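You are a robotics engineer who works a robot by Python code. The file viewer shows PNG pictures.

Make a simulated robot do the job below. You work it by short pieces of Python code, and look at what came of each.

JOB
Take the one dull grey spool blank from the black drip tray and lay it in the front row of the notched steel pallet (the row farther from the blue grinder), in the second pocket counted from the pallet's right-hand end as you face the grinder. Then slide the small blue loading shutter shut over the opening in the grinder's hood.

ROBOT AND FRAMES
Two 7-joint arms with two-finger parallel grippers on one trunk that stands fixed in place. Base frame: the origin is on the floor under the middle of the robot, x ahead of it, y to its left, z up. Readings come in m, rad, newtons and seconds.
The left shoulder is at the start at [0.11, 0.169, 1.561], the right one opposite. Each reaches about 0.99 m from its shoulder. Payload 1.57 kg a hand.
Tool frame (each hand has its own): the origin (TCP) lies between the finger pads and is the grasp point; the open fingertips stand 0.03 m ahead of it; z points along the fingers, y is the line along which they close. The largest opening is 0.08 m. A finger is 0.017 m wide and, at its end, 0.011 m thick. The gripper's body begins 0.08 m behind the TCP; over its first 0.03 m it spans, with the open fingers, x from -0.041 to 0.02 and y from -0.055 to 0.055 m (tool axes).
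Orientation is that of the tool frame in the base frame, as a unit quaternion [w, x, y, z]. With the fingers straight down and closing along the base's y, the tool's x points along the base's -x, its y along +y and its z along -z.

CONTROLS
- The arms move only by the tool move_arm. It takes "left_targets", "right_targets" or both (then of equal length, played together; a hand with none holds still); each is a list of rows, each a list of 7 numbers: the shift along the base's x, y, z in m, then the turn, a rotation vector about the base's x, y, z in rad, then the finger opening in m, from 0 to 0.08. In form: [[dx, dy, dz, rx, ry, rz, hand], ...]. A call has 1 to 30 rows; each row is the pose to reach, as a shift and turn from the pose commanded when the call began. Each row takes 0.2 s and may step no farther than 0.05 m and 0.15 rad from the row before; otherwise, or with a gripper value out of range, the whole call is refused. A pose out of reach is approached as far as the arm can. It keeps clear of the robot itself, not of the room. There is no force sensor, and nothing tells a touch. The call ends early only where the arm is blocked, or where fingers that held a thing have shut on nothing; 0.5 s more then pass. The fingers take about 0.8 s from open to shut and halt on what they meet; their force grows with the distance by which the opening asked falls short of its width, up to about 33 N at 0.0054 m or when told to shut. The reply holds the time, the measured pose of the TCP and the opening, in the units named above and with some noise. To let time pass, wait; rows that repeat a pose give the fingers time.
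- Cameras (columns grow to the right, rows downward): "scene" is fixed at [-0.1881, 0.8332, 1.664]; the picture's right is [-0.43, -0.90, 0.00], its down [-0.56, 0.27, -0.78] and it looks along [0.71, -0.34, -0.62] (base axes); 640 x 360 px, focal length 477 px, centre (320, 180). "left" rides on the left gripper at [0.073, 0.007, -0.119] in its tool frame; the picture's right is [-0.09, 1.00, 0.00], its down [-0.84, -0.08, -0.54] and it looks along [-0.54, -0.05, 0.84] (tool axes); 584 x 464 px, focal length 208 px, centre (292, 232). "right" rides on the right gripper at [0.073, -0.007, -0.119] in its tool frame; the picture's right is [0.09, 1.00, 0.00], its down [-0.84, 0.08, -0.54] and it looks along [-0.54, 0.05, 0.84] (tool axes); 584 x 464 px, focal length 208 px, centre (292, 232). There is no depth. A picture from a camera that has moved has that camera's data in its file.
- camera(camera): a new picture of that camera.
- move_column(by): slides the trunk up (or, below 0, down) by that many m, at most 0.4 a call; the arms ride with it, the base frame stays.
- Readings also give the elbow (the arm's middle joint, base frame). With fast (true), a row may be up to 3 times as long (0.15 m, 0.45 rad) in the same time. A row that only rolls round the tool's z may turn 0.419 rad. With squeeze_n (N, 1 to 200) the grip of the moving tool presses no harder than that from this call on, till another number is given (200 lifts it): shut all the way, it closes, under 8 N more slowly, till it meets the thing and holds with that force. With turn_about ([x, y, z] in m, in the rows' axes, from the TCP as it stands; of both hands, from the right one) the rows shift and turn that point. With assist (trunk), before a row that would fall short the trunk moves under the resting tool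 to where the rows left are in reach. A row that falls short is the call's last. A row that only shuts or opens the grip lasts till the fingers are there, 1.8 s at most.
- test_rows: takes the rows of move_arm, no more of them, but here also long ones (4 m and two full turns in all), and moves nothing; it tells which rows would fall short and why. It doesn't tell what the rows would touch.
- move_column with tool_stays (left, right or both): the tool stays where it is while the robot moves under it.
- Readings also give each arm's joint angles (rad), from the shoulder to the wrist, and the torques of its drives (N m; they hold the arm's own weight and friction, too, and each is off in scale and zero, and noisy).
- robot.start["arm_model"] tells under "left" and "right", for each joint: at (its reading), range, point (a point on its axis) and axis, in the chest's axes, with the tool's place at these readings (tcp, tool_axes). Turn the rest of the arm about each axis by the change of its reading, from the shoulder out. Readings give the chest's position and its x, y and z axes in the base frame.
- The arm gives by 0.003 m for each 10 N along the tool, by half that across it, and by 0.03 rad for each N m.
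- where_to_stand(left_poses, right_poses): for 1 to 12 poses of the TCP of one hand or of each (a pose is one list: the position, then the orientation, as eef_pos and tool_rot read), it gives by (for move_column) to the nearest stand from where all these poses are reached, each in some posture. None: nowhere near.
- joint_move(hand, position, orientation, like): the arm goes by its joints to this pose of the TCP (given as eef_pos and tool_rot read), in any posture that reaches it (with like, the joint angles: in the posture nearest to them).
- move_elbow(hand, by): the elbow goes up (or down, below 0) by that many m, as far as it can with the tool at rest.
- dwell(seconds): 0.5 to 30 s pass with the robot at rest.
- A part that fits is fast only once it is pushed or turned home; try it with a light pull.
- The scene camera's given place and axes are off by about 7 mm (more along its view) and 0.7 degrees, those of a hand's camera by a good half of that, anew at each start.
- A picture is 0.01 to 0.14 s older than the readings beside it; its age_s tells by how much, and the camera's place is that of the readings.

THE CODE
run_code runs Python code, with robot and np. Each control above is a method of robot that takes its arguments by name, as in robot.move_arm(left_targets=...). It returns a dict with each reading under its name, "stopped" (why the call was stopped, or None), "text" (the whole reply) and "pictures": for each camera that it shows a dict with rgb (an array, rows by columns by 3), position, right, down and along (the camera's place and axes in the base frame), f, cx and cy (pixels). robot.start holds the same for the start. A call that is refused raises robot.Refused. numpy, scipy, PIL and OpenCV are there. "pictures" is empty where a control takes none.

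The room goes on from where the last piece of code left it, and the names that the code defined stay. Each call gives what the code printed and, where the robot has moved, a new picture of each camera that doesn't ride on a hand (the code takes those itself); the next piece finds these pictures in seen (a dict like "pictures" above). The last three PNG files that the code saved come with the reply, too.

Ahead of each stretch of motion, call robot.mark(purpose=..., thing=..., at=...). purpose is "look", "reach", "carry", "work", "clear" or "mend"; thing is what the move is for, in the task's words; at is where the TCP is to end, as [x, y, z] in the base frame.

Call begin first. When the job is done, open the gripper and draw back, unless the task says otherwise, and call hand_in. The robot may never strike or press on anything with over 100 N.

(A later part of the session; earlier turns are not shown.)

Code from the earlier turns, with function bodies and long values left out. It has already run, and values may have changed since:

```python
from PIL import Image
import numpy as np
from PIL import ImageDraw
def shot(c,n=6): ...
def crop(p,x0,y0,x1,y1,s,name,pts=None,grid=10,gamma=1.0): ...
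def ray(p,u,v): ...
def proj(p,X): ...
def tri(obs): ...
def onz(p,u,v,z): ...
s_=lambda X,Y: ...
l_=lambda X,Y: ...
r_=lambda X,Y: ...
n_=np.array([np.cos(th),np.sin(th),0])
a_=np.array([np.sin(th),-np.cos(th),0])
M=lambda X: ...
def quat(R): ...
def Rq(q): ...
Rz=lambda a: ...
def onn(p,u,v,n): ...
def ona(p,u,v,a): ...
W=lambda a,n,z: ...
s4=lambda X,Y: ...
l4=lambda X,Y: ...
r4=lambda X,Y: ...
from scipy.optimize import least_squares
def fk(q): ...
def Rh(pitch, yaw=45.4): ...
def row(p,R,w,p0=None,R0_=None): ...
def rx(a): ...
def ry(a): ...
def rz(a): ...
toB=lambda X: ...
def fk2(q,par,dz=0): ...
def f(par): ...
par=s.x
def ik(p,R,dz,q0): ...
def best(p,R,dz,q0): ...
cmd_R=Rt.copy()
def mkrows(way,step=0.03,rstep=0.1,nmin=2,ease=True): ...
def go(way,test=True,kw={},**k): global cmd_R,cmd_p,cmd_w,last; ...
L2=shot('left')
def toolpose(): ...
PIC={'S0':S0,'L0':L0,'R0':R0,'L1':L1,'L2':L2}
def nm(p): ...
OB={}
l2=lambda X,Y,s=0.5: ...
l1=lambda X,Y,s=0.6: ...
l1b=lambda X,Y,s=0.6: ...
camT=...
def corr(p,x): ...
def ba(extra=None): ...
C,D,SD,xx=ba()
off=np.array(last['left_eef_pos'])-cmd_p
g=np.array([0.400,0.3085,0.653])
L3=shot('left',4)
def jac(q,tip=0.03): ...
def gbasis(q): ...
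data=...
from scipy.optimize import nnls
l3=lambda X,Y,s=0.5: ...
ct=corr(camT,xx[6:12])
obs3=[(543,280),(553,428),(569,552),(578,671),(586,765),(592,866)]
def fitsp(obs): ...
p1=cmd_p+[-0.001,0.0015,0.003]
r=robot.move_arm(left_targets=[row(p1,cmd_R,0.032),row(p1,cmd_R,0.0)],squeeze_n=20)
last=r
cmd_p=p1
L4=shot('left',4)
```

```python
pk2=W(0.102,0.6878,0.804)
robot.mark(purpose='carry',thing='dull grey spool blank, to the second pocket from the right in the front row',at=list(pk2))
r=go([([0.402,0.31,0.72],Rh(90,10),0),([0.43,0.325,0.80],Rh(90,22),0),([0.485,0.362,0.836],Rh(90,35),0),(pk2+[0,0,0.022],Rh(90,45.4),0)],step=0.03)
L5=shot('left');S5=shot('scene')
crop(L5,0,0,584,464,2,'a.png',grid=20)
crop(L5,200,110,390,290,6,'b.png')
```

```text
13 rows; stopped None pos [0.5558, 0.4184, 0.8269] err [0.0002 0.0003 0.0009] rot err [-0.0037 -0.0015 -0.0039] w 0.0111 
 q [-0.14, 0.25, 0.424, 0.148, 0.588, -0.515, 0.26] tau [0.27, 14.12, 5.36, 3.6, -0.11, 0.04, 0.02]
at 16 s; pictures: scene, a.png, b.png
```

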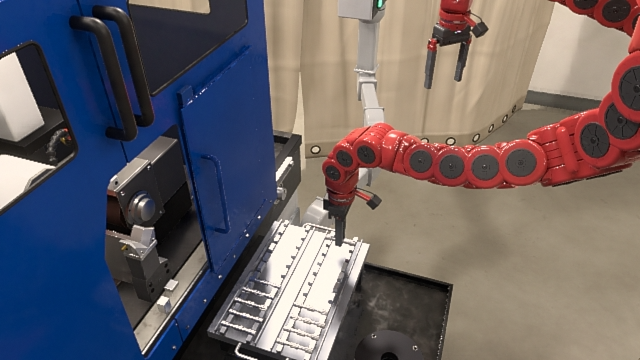

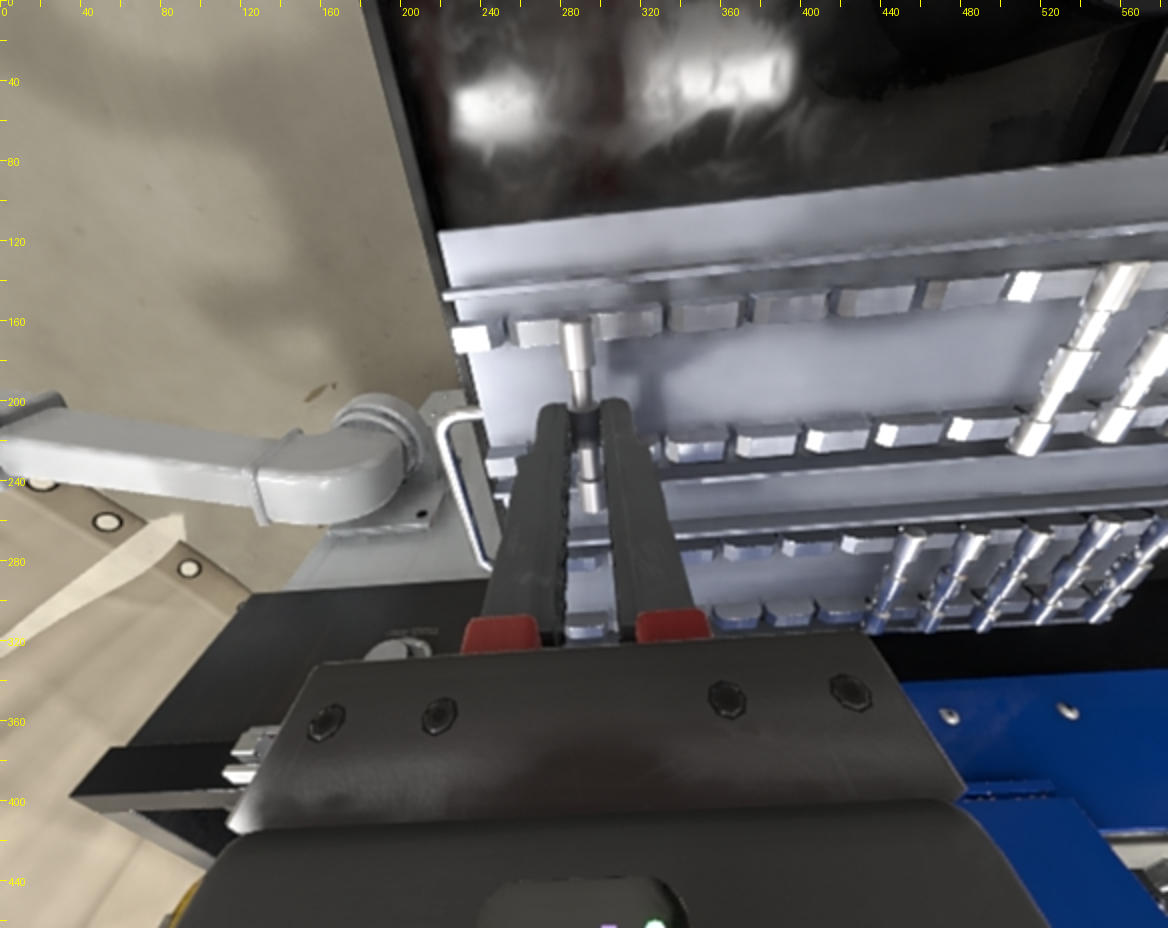

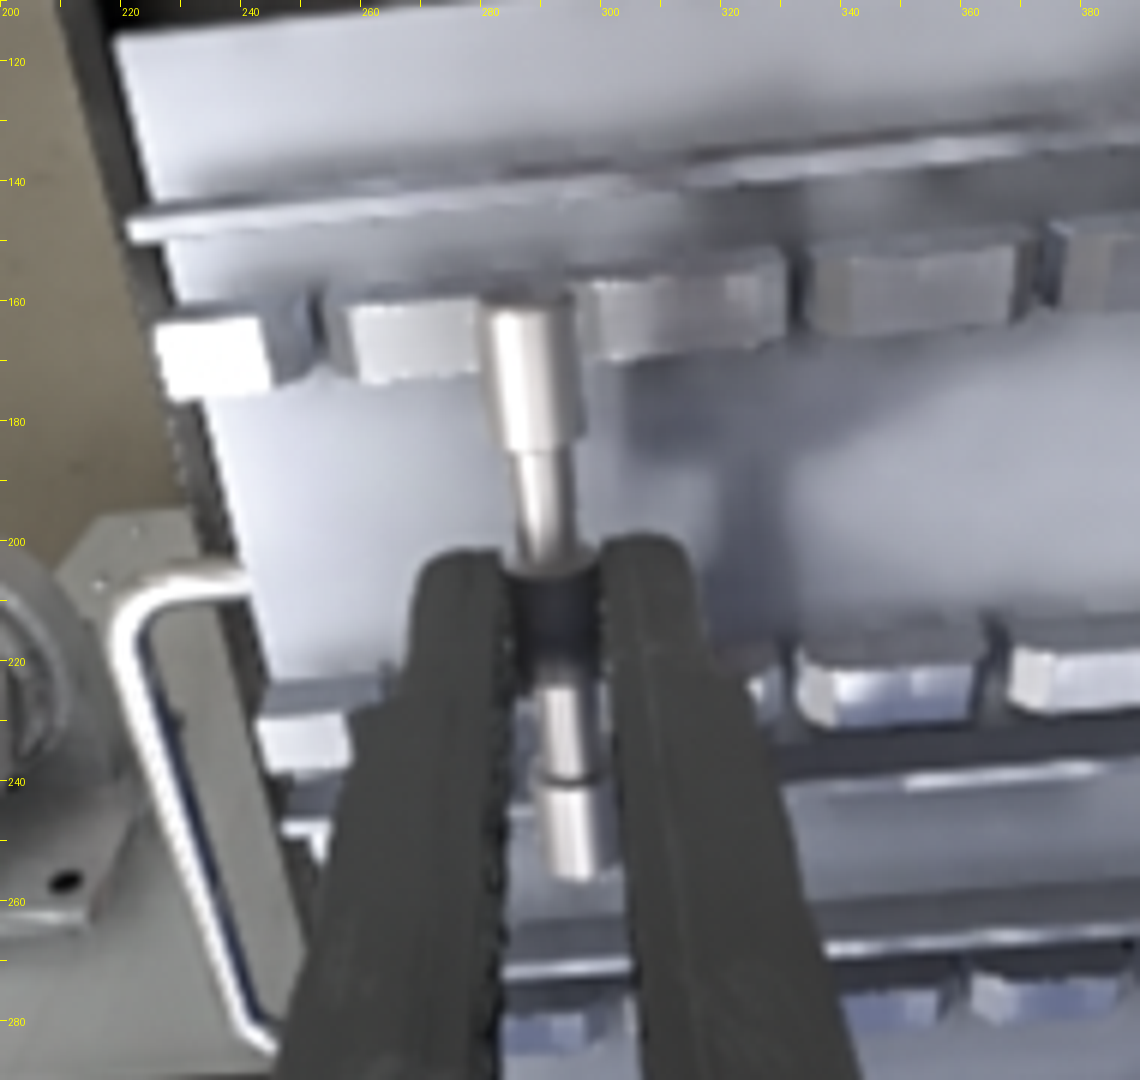

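```python
PIC['L5']=L5
l5=lambda X,Y,s=0.5:('L5',200+X/6,110+Y/6,s)
for k,o in zip(['spB',None,'m1','m2','m3','spA'],obs3):
    if k: OB[k].append(l3(*o))
OB['palFR'].append(l5(113,35))
OB['fenF']=[l1b(292,606),l5(129,232),('S0',195+835/5,200+198/5,0.7)]
OB['b1a']=[l1b(328,652),l5(154,325)];OB['b1b']=[l1b(364,688),l5(169,402)];OB['b1c']=[l1b(383,614),l5(259,316)]
OB['b2b']=[l1b(456,619),l5(357,385)]
OB['c1a']=[l1b(509,847),l5(256,716)];OB['c1b']=[l1b(536,877),l5(268,773)]
OB['fenR']=[l1b(562,905),l5(282,828)]
for i in range(4): print(i,proj(corr(L5,xx[6:12]),D[f'sc{i}']))
def extra(D):
    return [(D[k][2]-D['b1a'][2])/0.0003 for k in ['b1b','b1c','b2b','c1a','c1b']]+[(D['fenF'][2]-D['fenR'][2])/0.0003,(D['spA'][2]-0.6284)/0.001]
C,D,SD,xx=ba(extra)
for k in ['spA','palFR','fenF','b1a','b1b','b1c','b2b','c1a','c1b','fenR']: print(k,D[k],M(D[k]),SD[k],[list(np.round(proj(C[c],D[k])-[u,v],1).tolist()) for c,u,v,s in OB[k]])
ct=corr(camT,xx[6:12])
print(fitsp([l5(*o)[1:3] for o in [(524,300),(535,440),(553,565),None,(571,772),(578,870)]]))
import cv2
def ortho(p,z,a0,a1,n0,n1,res,name):
    A,N=np.meshgrid(np.arange(a0,a1,res),np.arange(n1,n0,-res))
    X=A[...,None]*a_+N[...,None]*n_+np.array([0,0,z])
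    uv=proj(p,X.reshape(-1,3)).reshape(*A.shape,2).astype(np.float32)-0.5
    im=Image.fromarray(cv2.remap(p['rgb'],uv[...,0],uv[...,1],cv2.INTER_CUBIC));d=ImageDraw.Draw(im)
    for a in np.arange(np.ceil(a0*100)/100,a1,0.01):
        x=(a-a0)/res;d.line([(x,0),(x,8)],fill=(255,0,0));d.text((x+2,8),f'{a:.2f}',fill=(255,0,0))
    for n in np.arange(np.ceil(n0*100)/100,n1,0.01):
        y=(n1-n)/res;d.line([(0,y),(8,y)],fill=(255,0,0));d.text((10,y-4),f'{n:.2f}',fill=(255,0,0))
    im.save(name)
zt=D['b1a'][2]
ortho(C['L5'],zt,-0.15,0.17,0.62,0.76,0.00025,'a.png')
ortho(C['L1'],zt,-0.15,0.17,0.62,0.76,0.00025,'b.png')
```

```text
0 [639.9203 353.1673]
1 [597.5702 355.5104]
2 [540.7363 359.3577]
3 [472.1427 357.0188]
rms 0.4527993964124795 S [ 0.0018 -0.0013  0.0039  0.0002  0.0006 -0.0021] L [-0.0006 -0.0021  0.0025 -0.0035  0.0021  0.0027] R [ 0.0008 -0.001   0.0012  0.0049 -0.0005  0.0008] [-0.0005  0.0006 -0.0001]
spA [0.4399 0.3131 0.6288] [0.0934 0.5318 0.6288] [0.0009 0.0006 0.001 ] [[-0.1, 0.3], [0.5, 0.5], [-0.3, 0.2], [-0.0, -0.1], [-0.4, 0.6], [0.1, -0.6]]
palFR [0.5443 0.3332 0.7566] [0.1536 0.6194 0.7566] [0.001  0.0009 0.0029] [[-0.1, 1.0], [0.3, -0.1], [0.7, 0.2], [-0.1, -0.4], [-0.2, 0.1]]
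fenF [0.5581 0.3489 0.7732] [0.1524 0.6403 0.7732] [0.0015 0.0009 0.0035] [[0.1, 0.3], [0.0, -0.1], [0.2, -0.3]]
b1a [0.5672 0.357  0.7716] [0.1532 0.6525 0.7716] [0.0017 0.0009 0.0037] [[0.8, -0.3], [-0.3, -0.0]]
b1b [0.575  0.3642 0.7716] [0.1537 0.663  0.7716] [0.0018 0.0007 0.0037] [[-0.1, 0.0], [0.0, 0.0]]
b1c [0.5571 0.3674 0.7716] [0.1387 0.6528 0.7716] [0.0015 0.0007 0.0037] [[-0.2, -0.0], [0.1, 0.1]]
b2b [0.5561 0.3829 0.7716] [0.1272 0.6631 0.7716] [0.0015 0.0006 0.0037] [[-0.4, 0.4], [0.2, -0.1]]
c1a [0.611  0.4012 0.7716] [0.1534 0.7147 0.7716] [0.0025 0.0007 0.0037] [[0.2, -0.3], [-0.1, 0.1]]
c1b [0.6191 0.4088 0.7716] [0.1538 0.7258 0.7716] [0.0026 0.0008 0.0037] [[0.1, -0.0], [-0.1, -0.0]]
fenR [0.6258 0.4163 0.7732] [0.1532 0.7358 0.7732] [0.0027 0.0009 0.0035] [[0.1, 0.2], [0.0, -0.1]]
Traceback (most recent call last):
  File "code22", line 18, in <module>
    print(fitsp([l5(*o)[1:3] for o in [(524,300),(535,440),(553,565),None,(571,772),(578,870)]]))
                 ~~^^^^
TypeError: <lambda>() argument after * must be an iterable, not NoneType
at 16 s; pictures: none, as the robot has not moved
```

```python
print(fitsp([l5(*o)[1:3] if o else None for o in [(524,300),(535,440),(553,565),None,(571,772),(578,870)]]))
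import cv2
def ortho(p,z,a0,a1,n0,n1,res,name):
    A,N=np.meshgrid(np.arange(a0,a1,res),np.arange(n1,n0,-res))
    X=A[...,None]*a_+N[...,None]*n_+np.array([0,0,z])
    uv=proj(p,X.reshape(-1,3)).reshape(*A.shape,2).astype(np.float32)-0.5
    im=Image.fromarray(cv2.remap(p['rgb'],uv[...,0].copy(),uv[...,1].copy(),cv2.INTER_CUBIC));d=ImageDraw.Draw(im)
    for a in np.arange(np.ceil(a0*100)/100,a1,0.01):
        x=(a-a0)/res;d.line([(x,0),(x,8)],fill=(255,0,0));d.text((x+2,8),f'{a:.2f}',fill=(255,0,0))
    for n in np.arange(np.ceil(n0*100)/100,n1,0.01):
        y=(n1-n)/res;d.line([(0,y),(8,y)],fill=(255,0,0));d.text((10,y-4),f'{n:.2f}',fill=(255,0,0))
    im.save(name)
for u,v,n in [(445,329,.6194),(584,272,.6194),(465,365,.6403),(584,324.5,.6403)]:
    print(M(onn(C['L2'],u,v,n)))
zt=D['b1a'][2]
ortho(C['L5'],zt,-0.15,0.17,0.62,0.76,0.00025,'a.png')
ortho(C['L1'],zt,-0.15,0.17,0.62,0.76,0.00025,'b.png')
pts=[proj(C['L2'],W(a,n,z)) for a in np.arange(0.0,0.15,0.01) for n,z in [(.6194,.7566),(.6403,.7732),(.6525,.7716),(.663,.7716)]]
crop(L2,434,260,584,464,6,'c.png',pts=pts)
```

```text
(array([-0.0008,  0.0001,  0.0255,  0.0044,  0.0093]), array([-0. , -0. ,  0.4, -0. , -0.5, -0.1, -0.1,  0.7,  0.2, -0.5,  0.2]))
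[0.0334 0.6194 0.7389]
[-0.0452  0.6194  0.7388]
[0.0375 0.6403 0.7542]
[-0.0287  0.6403  0.7538]
at 16 s; pictures: a.png, b.png, c.png
```

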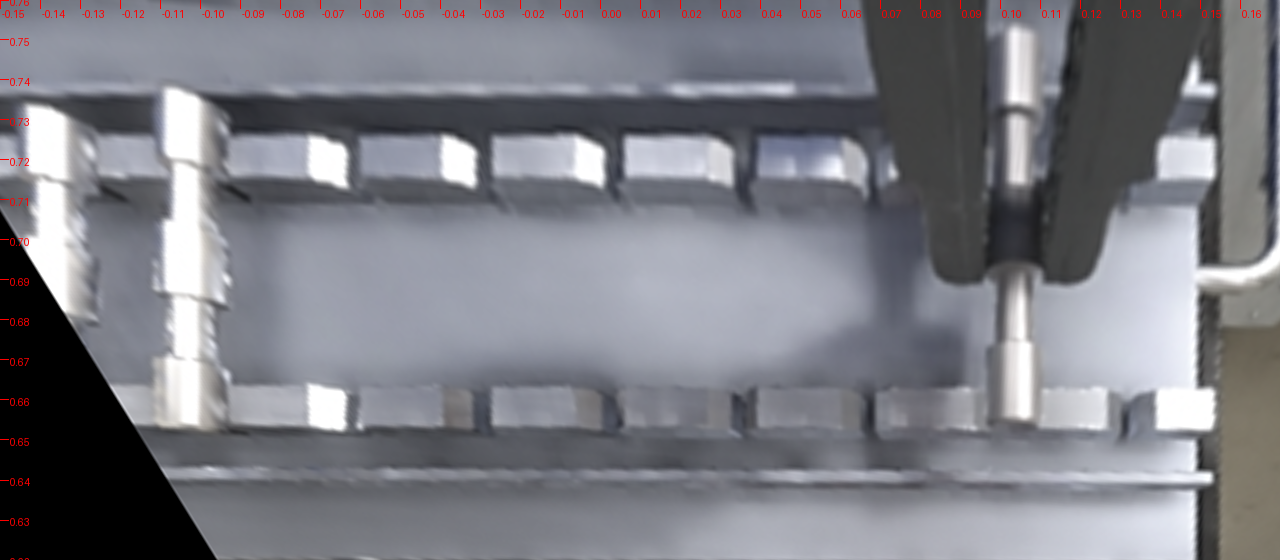

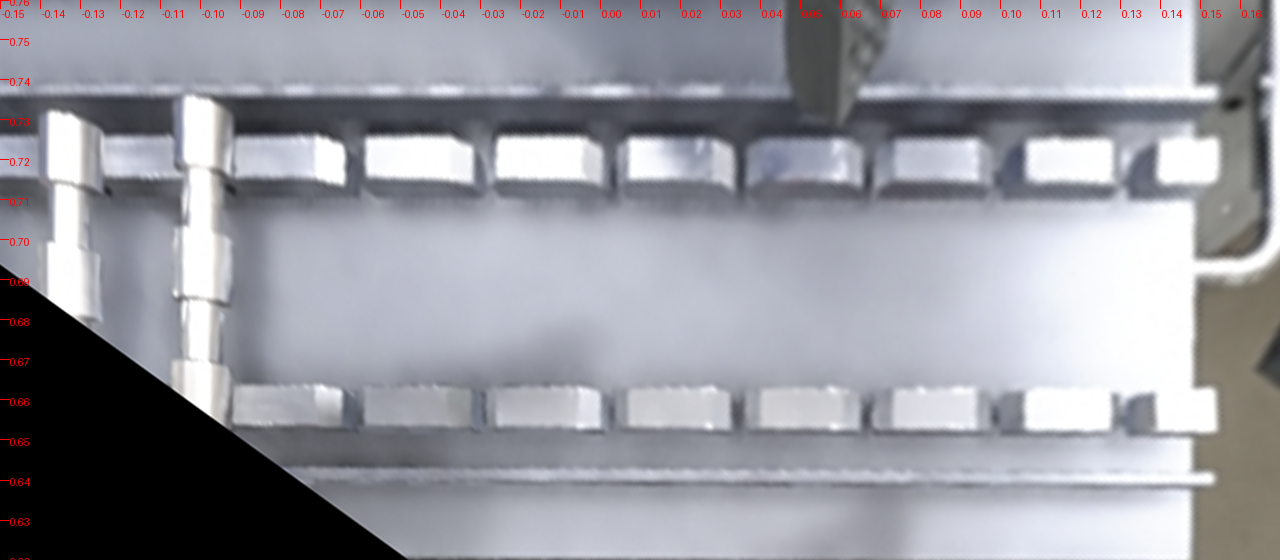

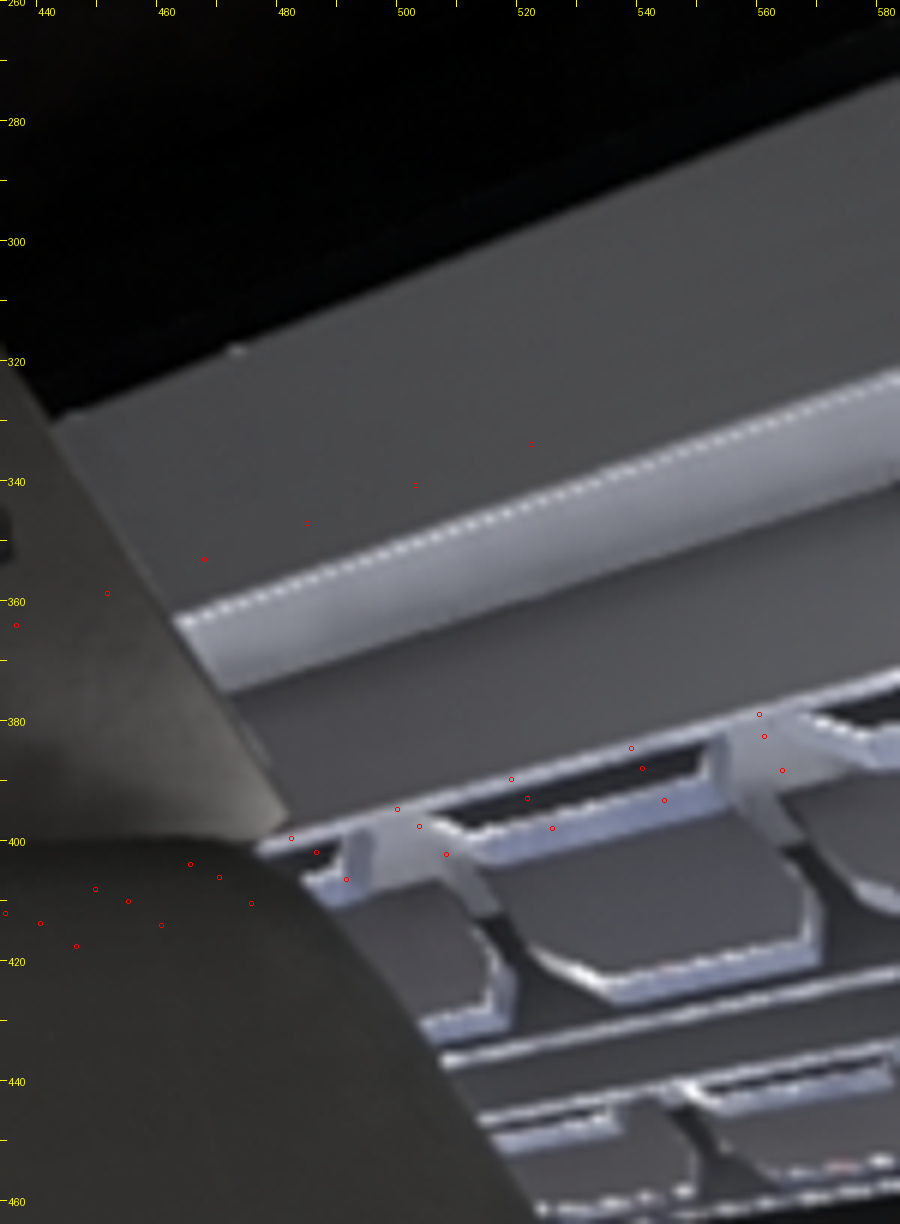

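```python
for u,v,n in [(465,364,.6194),(522,397,.6525),(526,402,.663),(550,420.3,.7147),(552,424.3,.7258),(540,430.5,.7358),(520,389.7,.6403)]:
    print(M(onn(C['L2'],u,v,n)))
def extra2(D):
    return extra(D)+[(D['b1a'][2]-onn(C['L2'],522,397,.6525)[2])/0.001]
C,D,SD,xx=ba(extra2);ct=corr(camT,xx[6:12])
for k in ['palFR','fenF','b1a','b1b','b1c','b2b','c1a','c1b','fenR']: print(k,M(D[k]))
zt=D['b1a'][2]
sp,_=fitsp([l5(*o)[1:3] if o else None for o in [(524,300),(535,440),(553,565),None,(571,772),(578,870)]]);print(sp)
def tool2w(c,X):
    A=np.array([ct['right'],ct['down'],ct['along']]);B=np.array([c['right'],c['down'],c['along']]).T
    return c['position']+B@A@(np.array(X)-ct['position'])
d=np.array([1,sp[3],sp[4]])
for x in [0.04,0,-0.04]: print('held',M(tool2w(C['L5'],sp[:3]+d*x)))
ortho(C['L5'],zt,-0.15,0.17,0.62,0.76,0.00025,'a.png')
ortho(C['L1'],zt,-0.15,0.17,0.62,0.76,0.00025,'b.png')
ortho(C['L5'],zt,0.02,0.17,0.62,0.76,0.00015,'c.png')
```

```text
[0.0351 0.6194 0.7613]
[0.0213 0.6525 0.7733]
[0.0215 0.663  0.7733]
[0.0172 0.7147 0.773 ]
[0.0178 0.7258 0.7731]
[0.0273 0.7358 0.7732]
[0.0196 0.6403 0.7732]
rms 0.4529468640320575 S [ 0.0018 -0.0013  0.0039  0.0003  0.0007 -0.002 ] L [-0.0006 -0.0021  0.0025 -0.0036  0.0021  0.0028] R [ 0.0009 -0.001   0.0012  0.0049 -0.0006  0.0009] [-0.0005  0.0006 -0.0001]
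palFR [0.1535 0.6194 0.7568]
fenF [0.1521 0.6403 0.7739]
b1a [0.1526 0.6522 0.7732]
b1b [0.153  0.6626 0.7732]
b1c [0.1381 0.6525 0.7732]
b2b [0.1267 0.6627 0.7732]
c1a [0.1527 0.7139 0.7732]
c1b [0.1532 0.7248 0.7732]
fenR [0.1529 0.7354 0.774 ]
[-0.0008  0.0001  0.0254  0.0045  0.0093]
held [0.1019 0.6473 0.7998]
held [0.1022 0.6873 0.8001]
held [0.1025 0.7273 0.8004]
at 16 s; pictures: a.png, b.png, c.png
```

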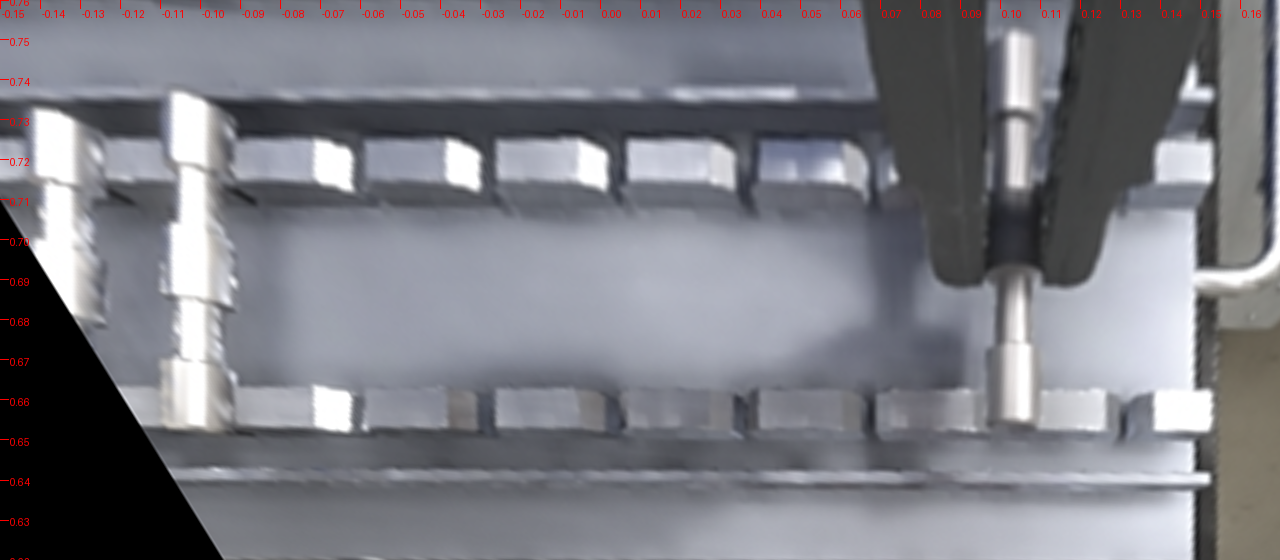

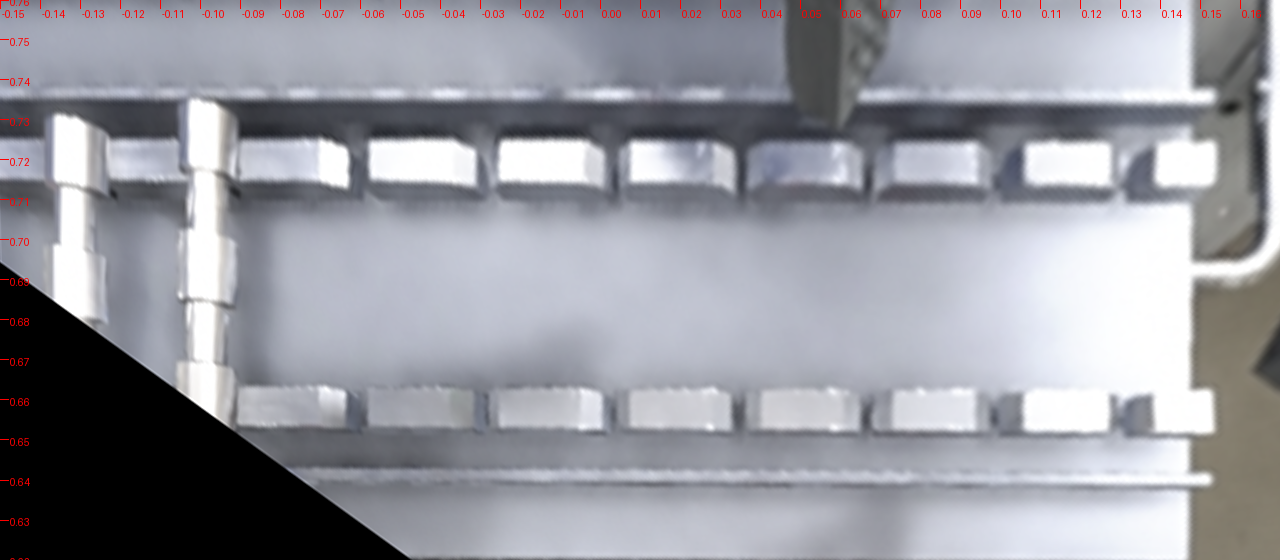

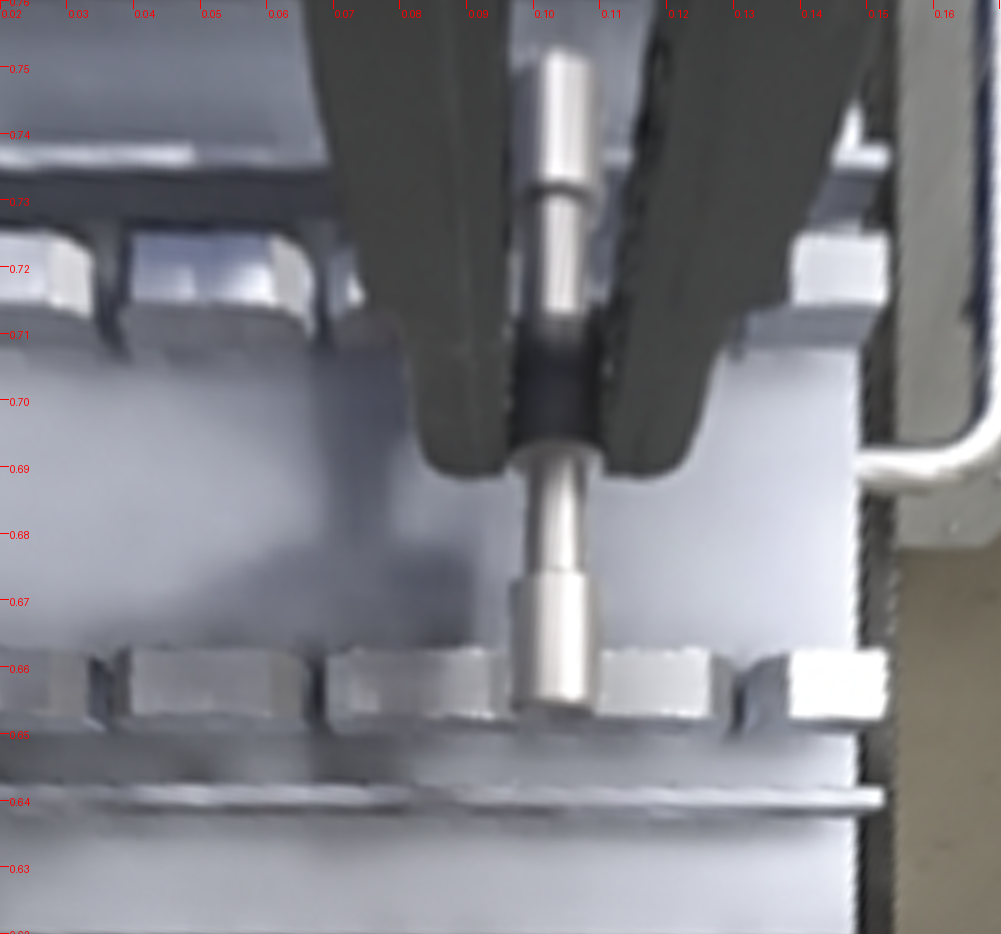

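```python
p1=cmd_p+W(-0.0023,0.0011,-0.0228)
robot.mark(purpose='carry',thing='dull grey spool blank, into the second pocket from the right in the front row',at=list(p1))
r=go([(cmd_p+W(-0.0023,0.0011,-0.014),cmd_R,0),(p1,cmd_R,0)],step=0.012)
L6=shot('left',4)
crop(L6,200,110,390,290,6,'b.png')
c6=corr(L6,xx[6:12]);print(M(tool2w(c6,sp[:3])))
ortho(c6,zt,-0.15,0.17,0.62,0.76,0.00025,'a.png')
```

```text
4 rows; stopped None pos [0.5542, 0.4201, 0.8028] err [-0.0005 -0.0004 -0.0004] rot err [-0.0018 -0.0008 -0.002 ] w 0.0111 
 q [-0.115, 0.271, 0.387, 0.106, 0.508, -0.473, 0.204] tau [0.68, 11.43, 5.53, 2.98, -0.27, -0.39, 0.02]
[0.0979 0.6902 0.7767]
at 17 s; pictures: scene, b.png, a.png
```

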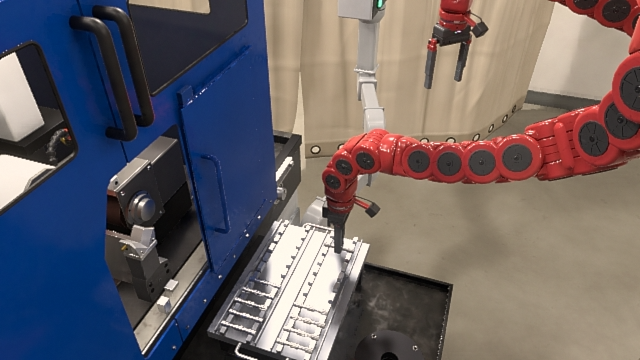

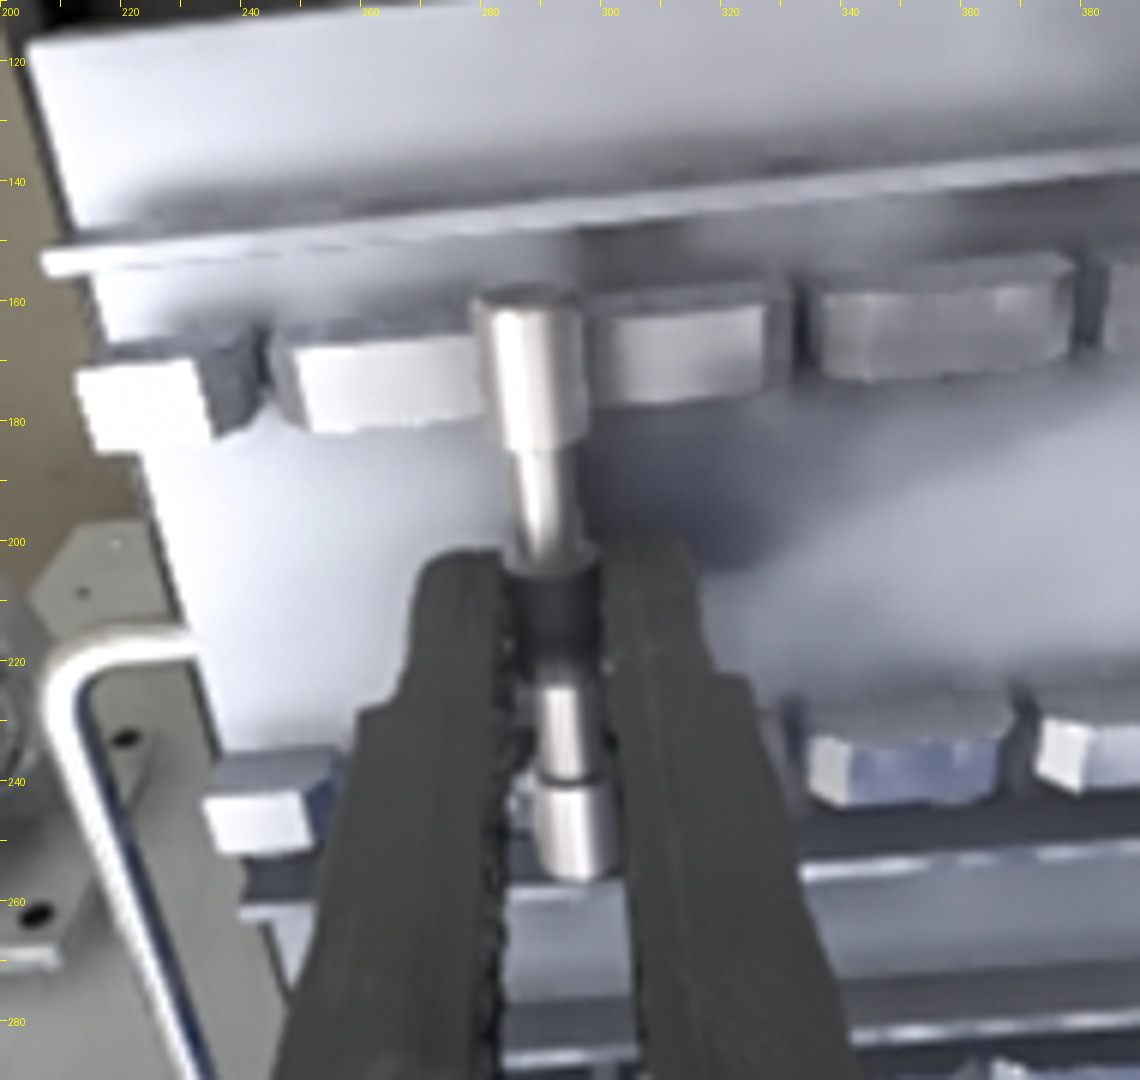

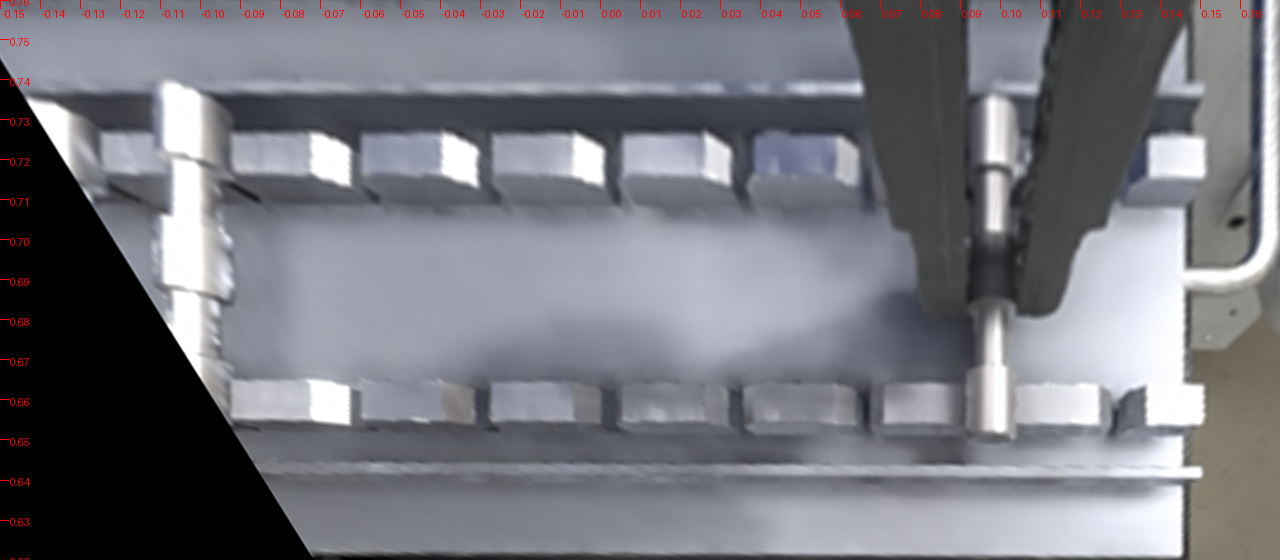

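```python
robot.mark(purpose='clear',thing='dull grey spool blank',at=list(cmd_p+[0,0,0.05]))
p1=cmd_p+[0,0,0.05]
r=robot.move_arm(left_targets=[row(cmd_p,cmd_R,0.028),row(cmd_p+[0,0,0.008],cmd_R,0.03),row(cmd_p+[0,0,0.028],cmd_R,0.034),row(p1,cmd_R,0.04)]);last=r
cmd_p=p1;cmd_w=0.04
print(r['stopped'],r['left_eef_pos'],r['left_width'],r['left_joint angles'])
L7=shot('left',4)
crop(L7,200,110,390,290,6,'b.png')
c7=corr(L7,xx[6:12]);ortho(c7,zt,-0.15,0.17,0.62,0.76,0.00025,'a.png')
for pit in [10,20,30]:
    way=[(W(0.0,0.73,0.98),Rh(55)),(W(-0.104,0.79,1.075),Rh(pit)),(W(-0.104,0.858,1.05),Rh(pit)),(W(-0.24,0.858,1.05),Rh(pit)),(W(-0.38,0.858,1.05),Rh(pit)),(W(-0.36,0.75,1.09),Rh(pit))]
    print(pit,robot.test_rows(left_targets=[row(p,R,0.04) for p,R in way])['text'])
```

```text
None [0.5546, 0.4189, 0.8548] 0.0402 [-0.202, 0.237, 0.483, 0.168, 0.674, -0.545, 0.297]
10 every row is in reach
20 every row is in reach
30 every row is in reach
at 18 s; pictures: scene, b.png, a.png
```

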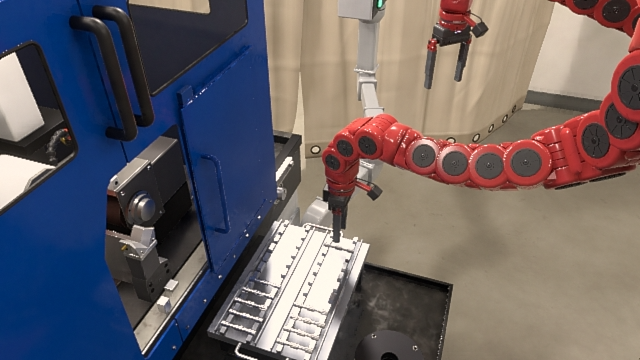

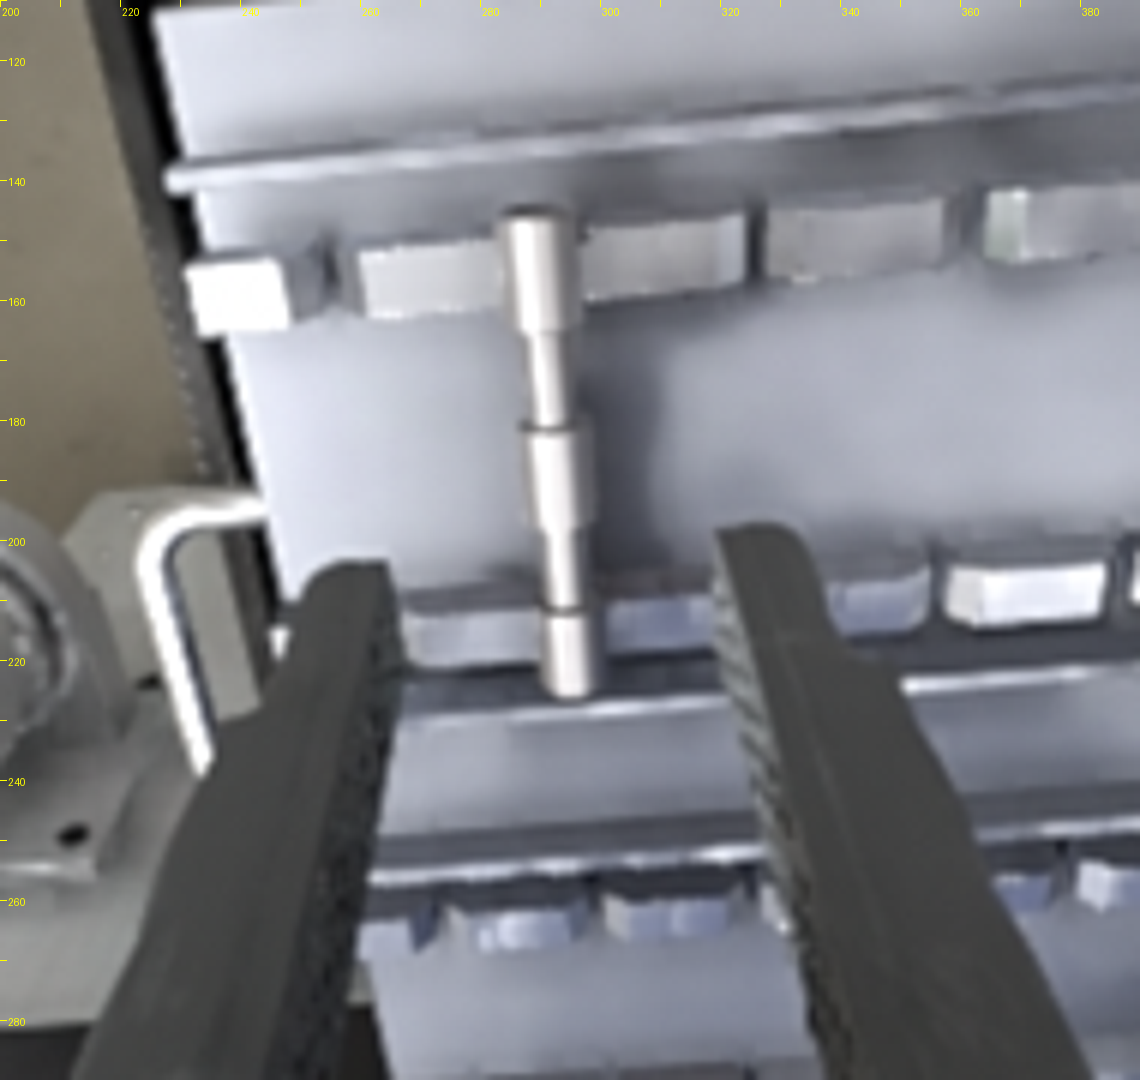

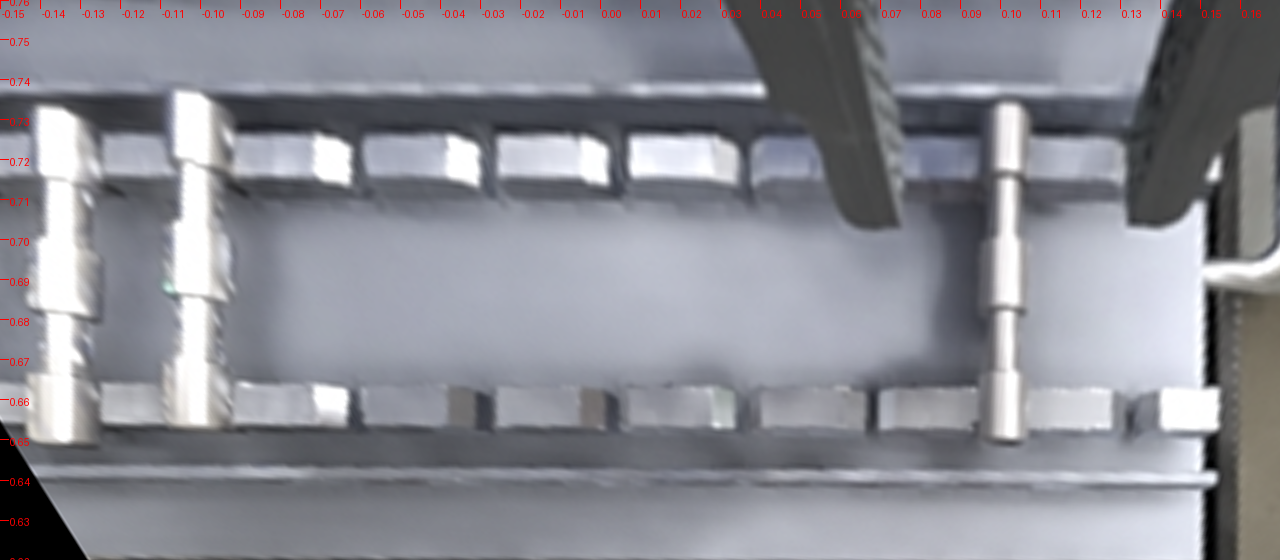

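```python
robot.mark(purpose='reach',thing='handle of the small blue loading shutter',at=list(W(-0.104,0.858,1.05)))
r=go([(W(0.01,0.73,0.975),Rh(55),0.045),(W(-0.104,0.80,1.068),Rh(20),0.045)],step=0.035,rstep=0.11)
L8=shot('left');S8=shot('scene')
crop(L8,0,0,584,464,2,'a.png',grid=20,gamma=0.7)
crop(L8,220,90,370,340,5,'b.png',gamma=0.7)
crop(S8,160,90,320,280,6,'c.png',gamma=0.7)
```

```text
14 rows; stopped None pos [0.4869, 0.6432, 1.0661] err [-0.0008  0.0006 -0.0019] rot err [-0.0049  0.0034  0.    ] w 0.0461 
 q [0.644, 0.054, 0.525, 0.471, 0.527, -0.262, 0.602] tau [0.22, 12.04, 3.77, 2.43, -0.76, 0.77, 0.07]
at 22 s; pictures: scene, a.png, b.png, c.png
```

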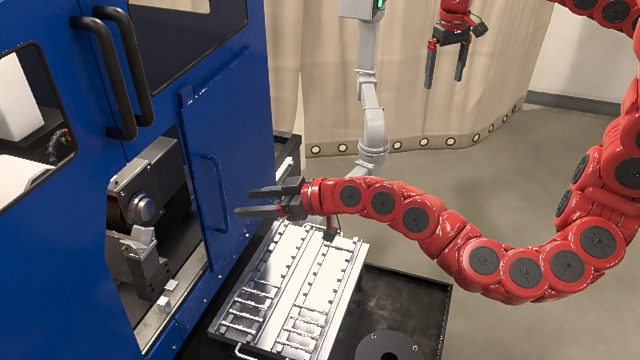

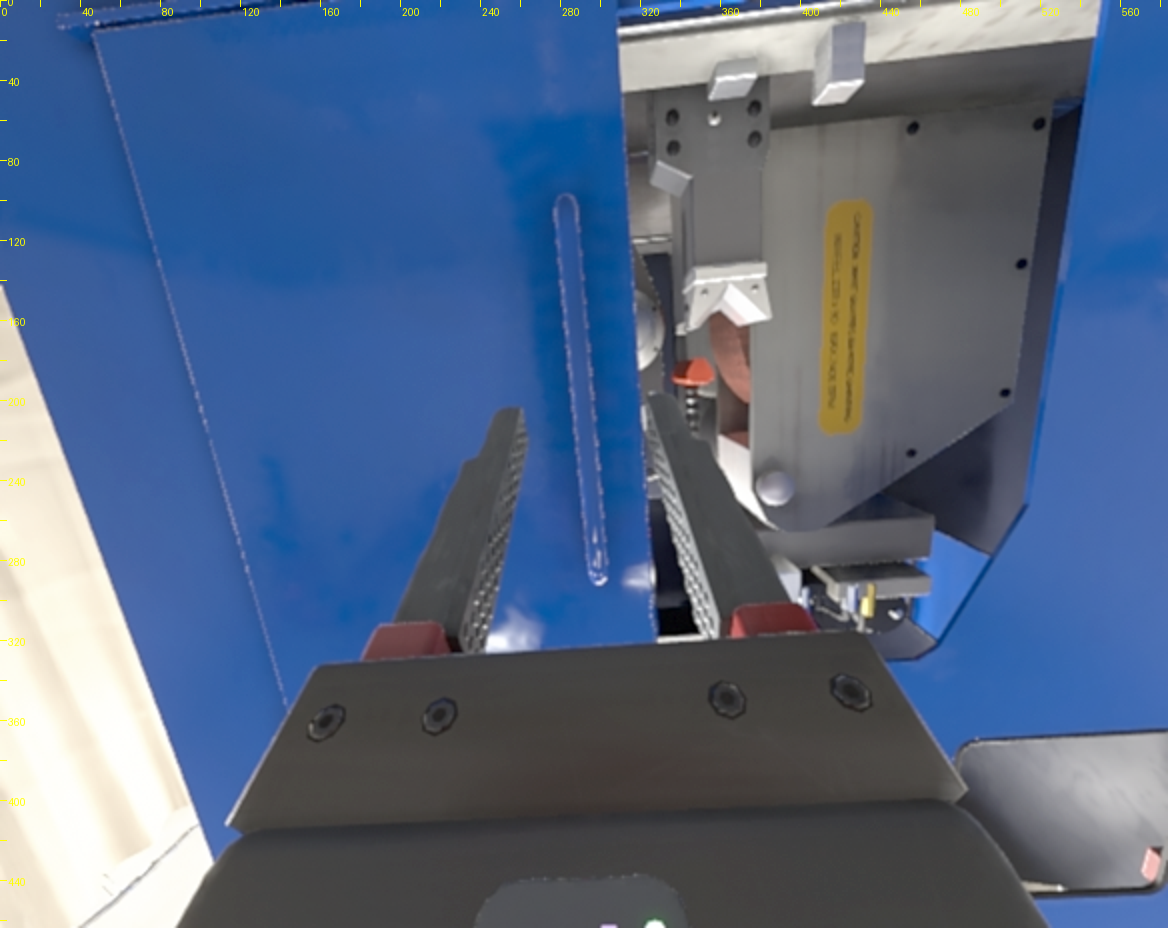

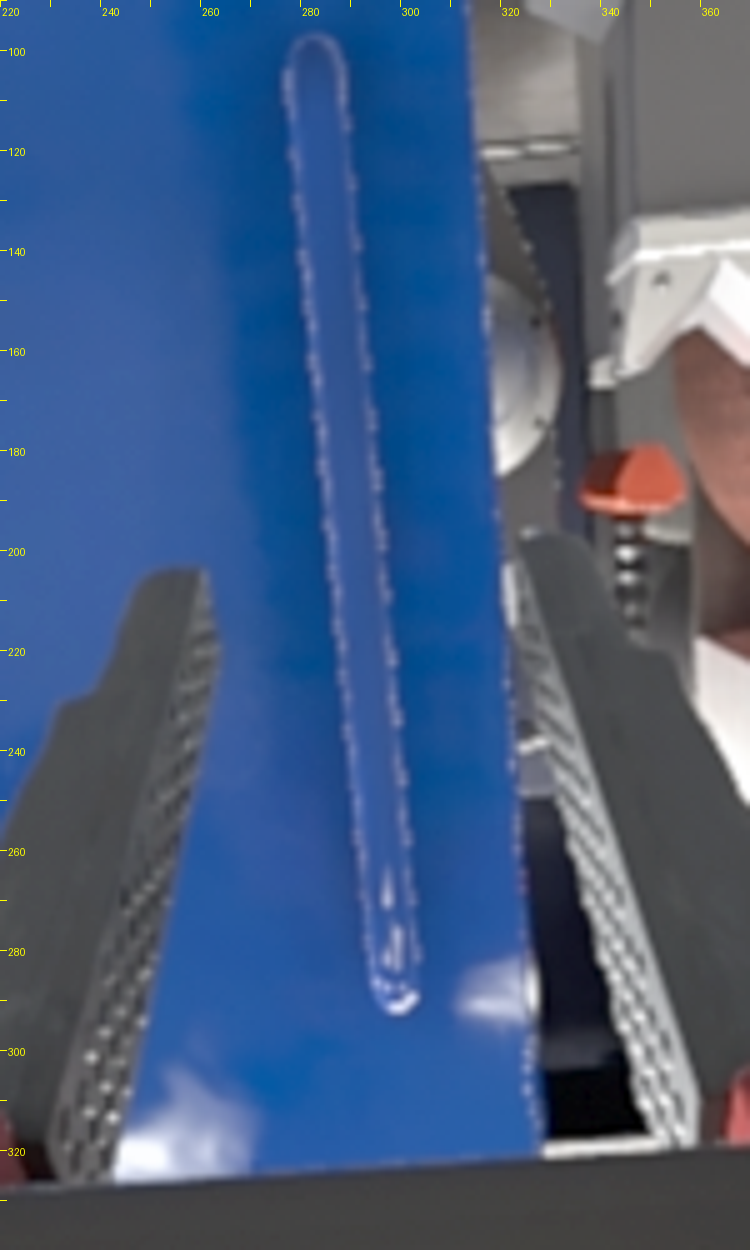

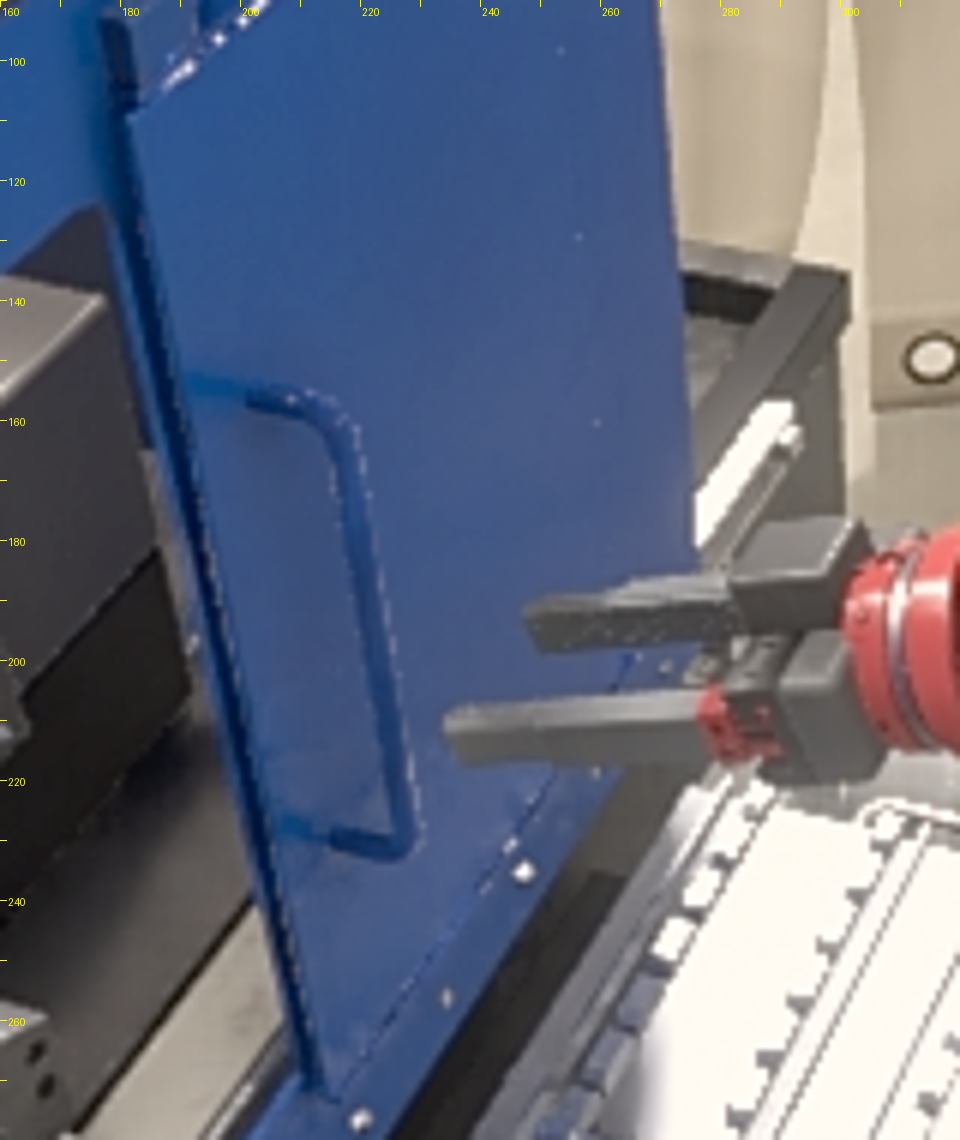

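```python
c8=corr(L8,xx[6:12]);cS=C['S0']
for u,v in [(283.3,105),(290.5,190),(298.4,280)]: print('bar L',M(onn(c8,u,v,0.871)))
ab=M(onn(c8,290.5,190,0.871))[0]
for u,v in [(218,168),(221.6,194),(226.5,222)]: print('bar S',M(ona(cS,u,v,ab)))
for u,v in [(201.5,155.5),(215.5,229.7)]: print('foot S',M(ona(cS,u,v,ab)))
print('edge L',M(onn(c8,314,100,0.9)),M(onn(c8,328,315,0.9)),'edge R',M(onn(c8,47.5,16,0.9)),M(onn(c8,143,352,0.9)))
print('open L',M(onn(c8,550,0,0.912)),M(onn(c8,514,253,0.912)))
X,e=tri([(c8,514,253),(cS,104.5,258.7)]);print(M(X),e)
X,e=tri([(c8,47.5,16),(C['R0'],472,187)]);print(M(X),e)
X,e=tri([(cS,145,358),(C['L0'],443.7,99.5)]);print(M(X),e)
for i in range(8): print(M(D[f'sc{i}']))
pm=np.array(last['left_eef_pos']);Rm=Rq(last['left_tool_rot'])
print('tips in scene',[proj(cS,pm+Rm@[0,s*0.028,0.03]) for s in (1,-1)])
```

```text
bar L [-0.102   0.871   0.9665]
bar L [-0.1018  0.871   1.0409]
bar L [-0.1019  0.871   1.1355]
bar S [-0.1018  0.871   1.1283]
bar S [-0.1018  0.8724  1.0647]
bar S [-0.1018  0.8717  0.9902]
foot S [-0.1018  0.9022  1.1496]
foot S [-0.1018  0.9017  0.9588]
edge L [-0.1321  0.9     0.955 ] [-0.1342  0.9     1.1999] edge R [0.1183 0.9    0.8576] [0.1194 0.9    1.2403]
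open L [-0.3589  0.912   0.8884] [-0.3616  0.912   1.1389]
[-0.3644  0.9138  1.139 ] [array([ 0.9, -0.6]), array([-0.1, -0.8])]
[0.1227 0.9029 0.8531] [array([-2.3, -2.6]), array([0.7, 0.5])]
[-0.3668  0.9112  0.8798] [array([-0.2, -0.1]), array([-0.2, -0.1])]
[-0.297   0.9102  0.8106]
[-0.2472  0.9086  0.8118]
[-0.1789  0.9063  0.8143]
[-0.1058  0.9096  0.8065]
[-0.0355  0.9098  0.8063]
[0.0361 0.91   0.8082]
[0.1073 0.9092 0.8091]
[0.1781 0.9077 0.8084]
tips in scene [array([235.367 , 212.5969]), array([248.294 , 194.5451])]
at 22 s; pictures: none, as the robot has not moved
```

```python
h0=W(-0.1015,0.861,1.052)
robot.mark(purpose='reach',thing='handle of the small blue loading shutter',at=list(h0))
r=go([(h0,Rh(20),0.036)],step=0.022)
r=robot.move_arm(left_targets=[row(cmd_p,cmd_R,0.0)],squeeze_n=20);last=r;cmd_w=0.0
print(r['stopped'],M(np.array(r['left_eef_pos'])),r['left_width'],r['left_joint angles'],r['left_joint torques'])
r_grip=r
L9=shot('left',3);S9=shot('scene',3)
crop(L9,0,0,584,464,2,'a.png',grid=20,gamma=0.7)
crop(S9,160,90,320,280,6,'c.png',gamma=0.7)
```

```text
5 rows; stopped None pos [0.531, 0.685, 1.0514] err [-0.0013  0.0007 -0.0006] rot err [-0.0049  0.0004  0.0017] w 0.036 
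 q [0.428, 0.106, 0.497, 0.356, 0.569, -0.211, 0.408] tau [0.28, 13.46, 5.85, 2.52, -0.53, 0.89, 0.06]
None [-0.1031  0.8609  1.0517] 0.0099 [0.426, 0.106, 0.497, 0.358, 0.562, -0.211, 0.414] [-0.77, 13.83, 4.75, 5.37, -0.23, 1.08, -0.02]
at 25 s; pictures: scene, a.png, c.png
```

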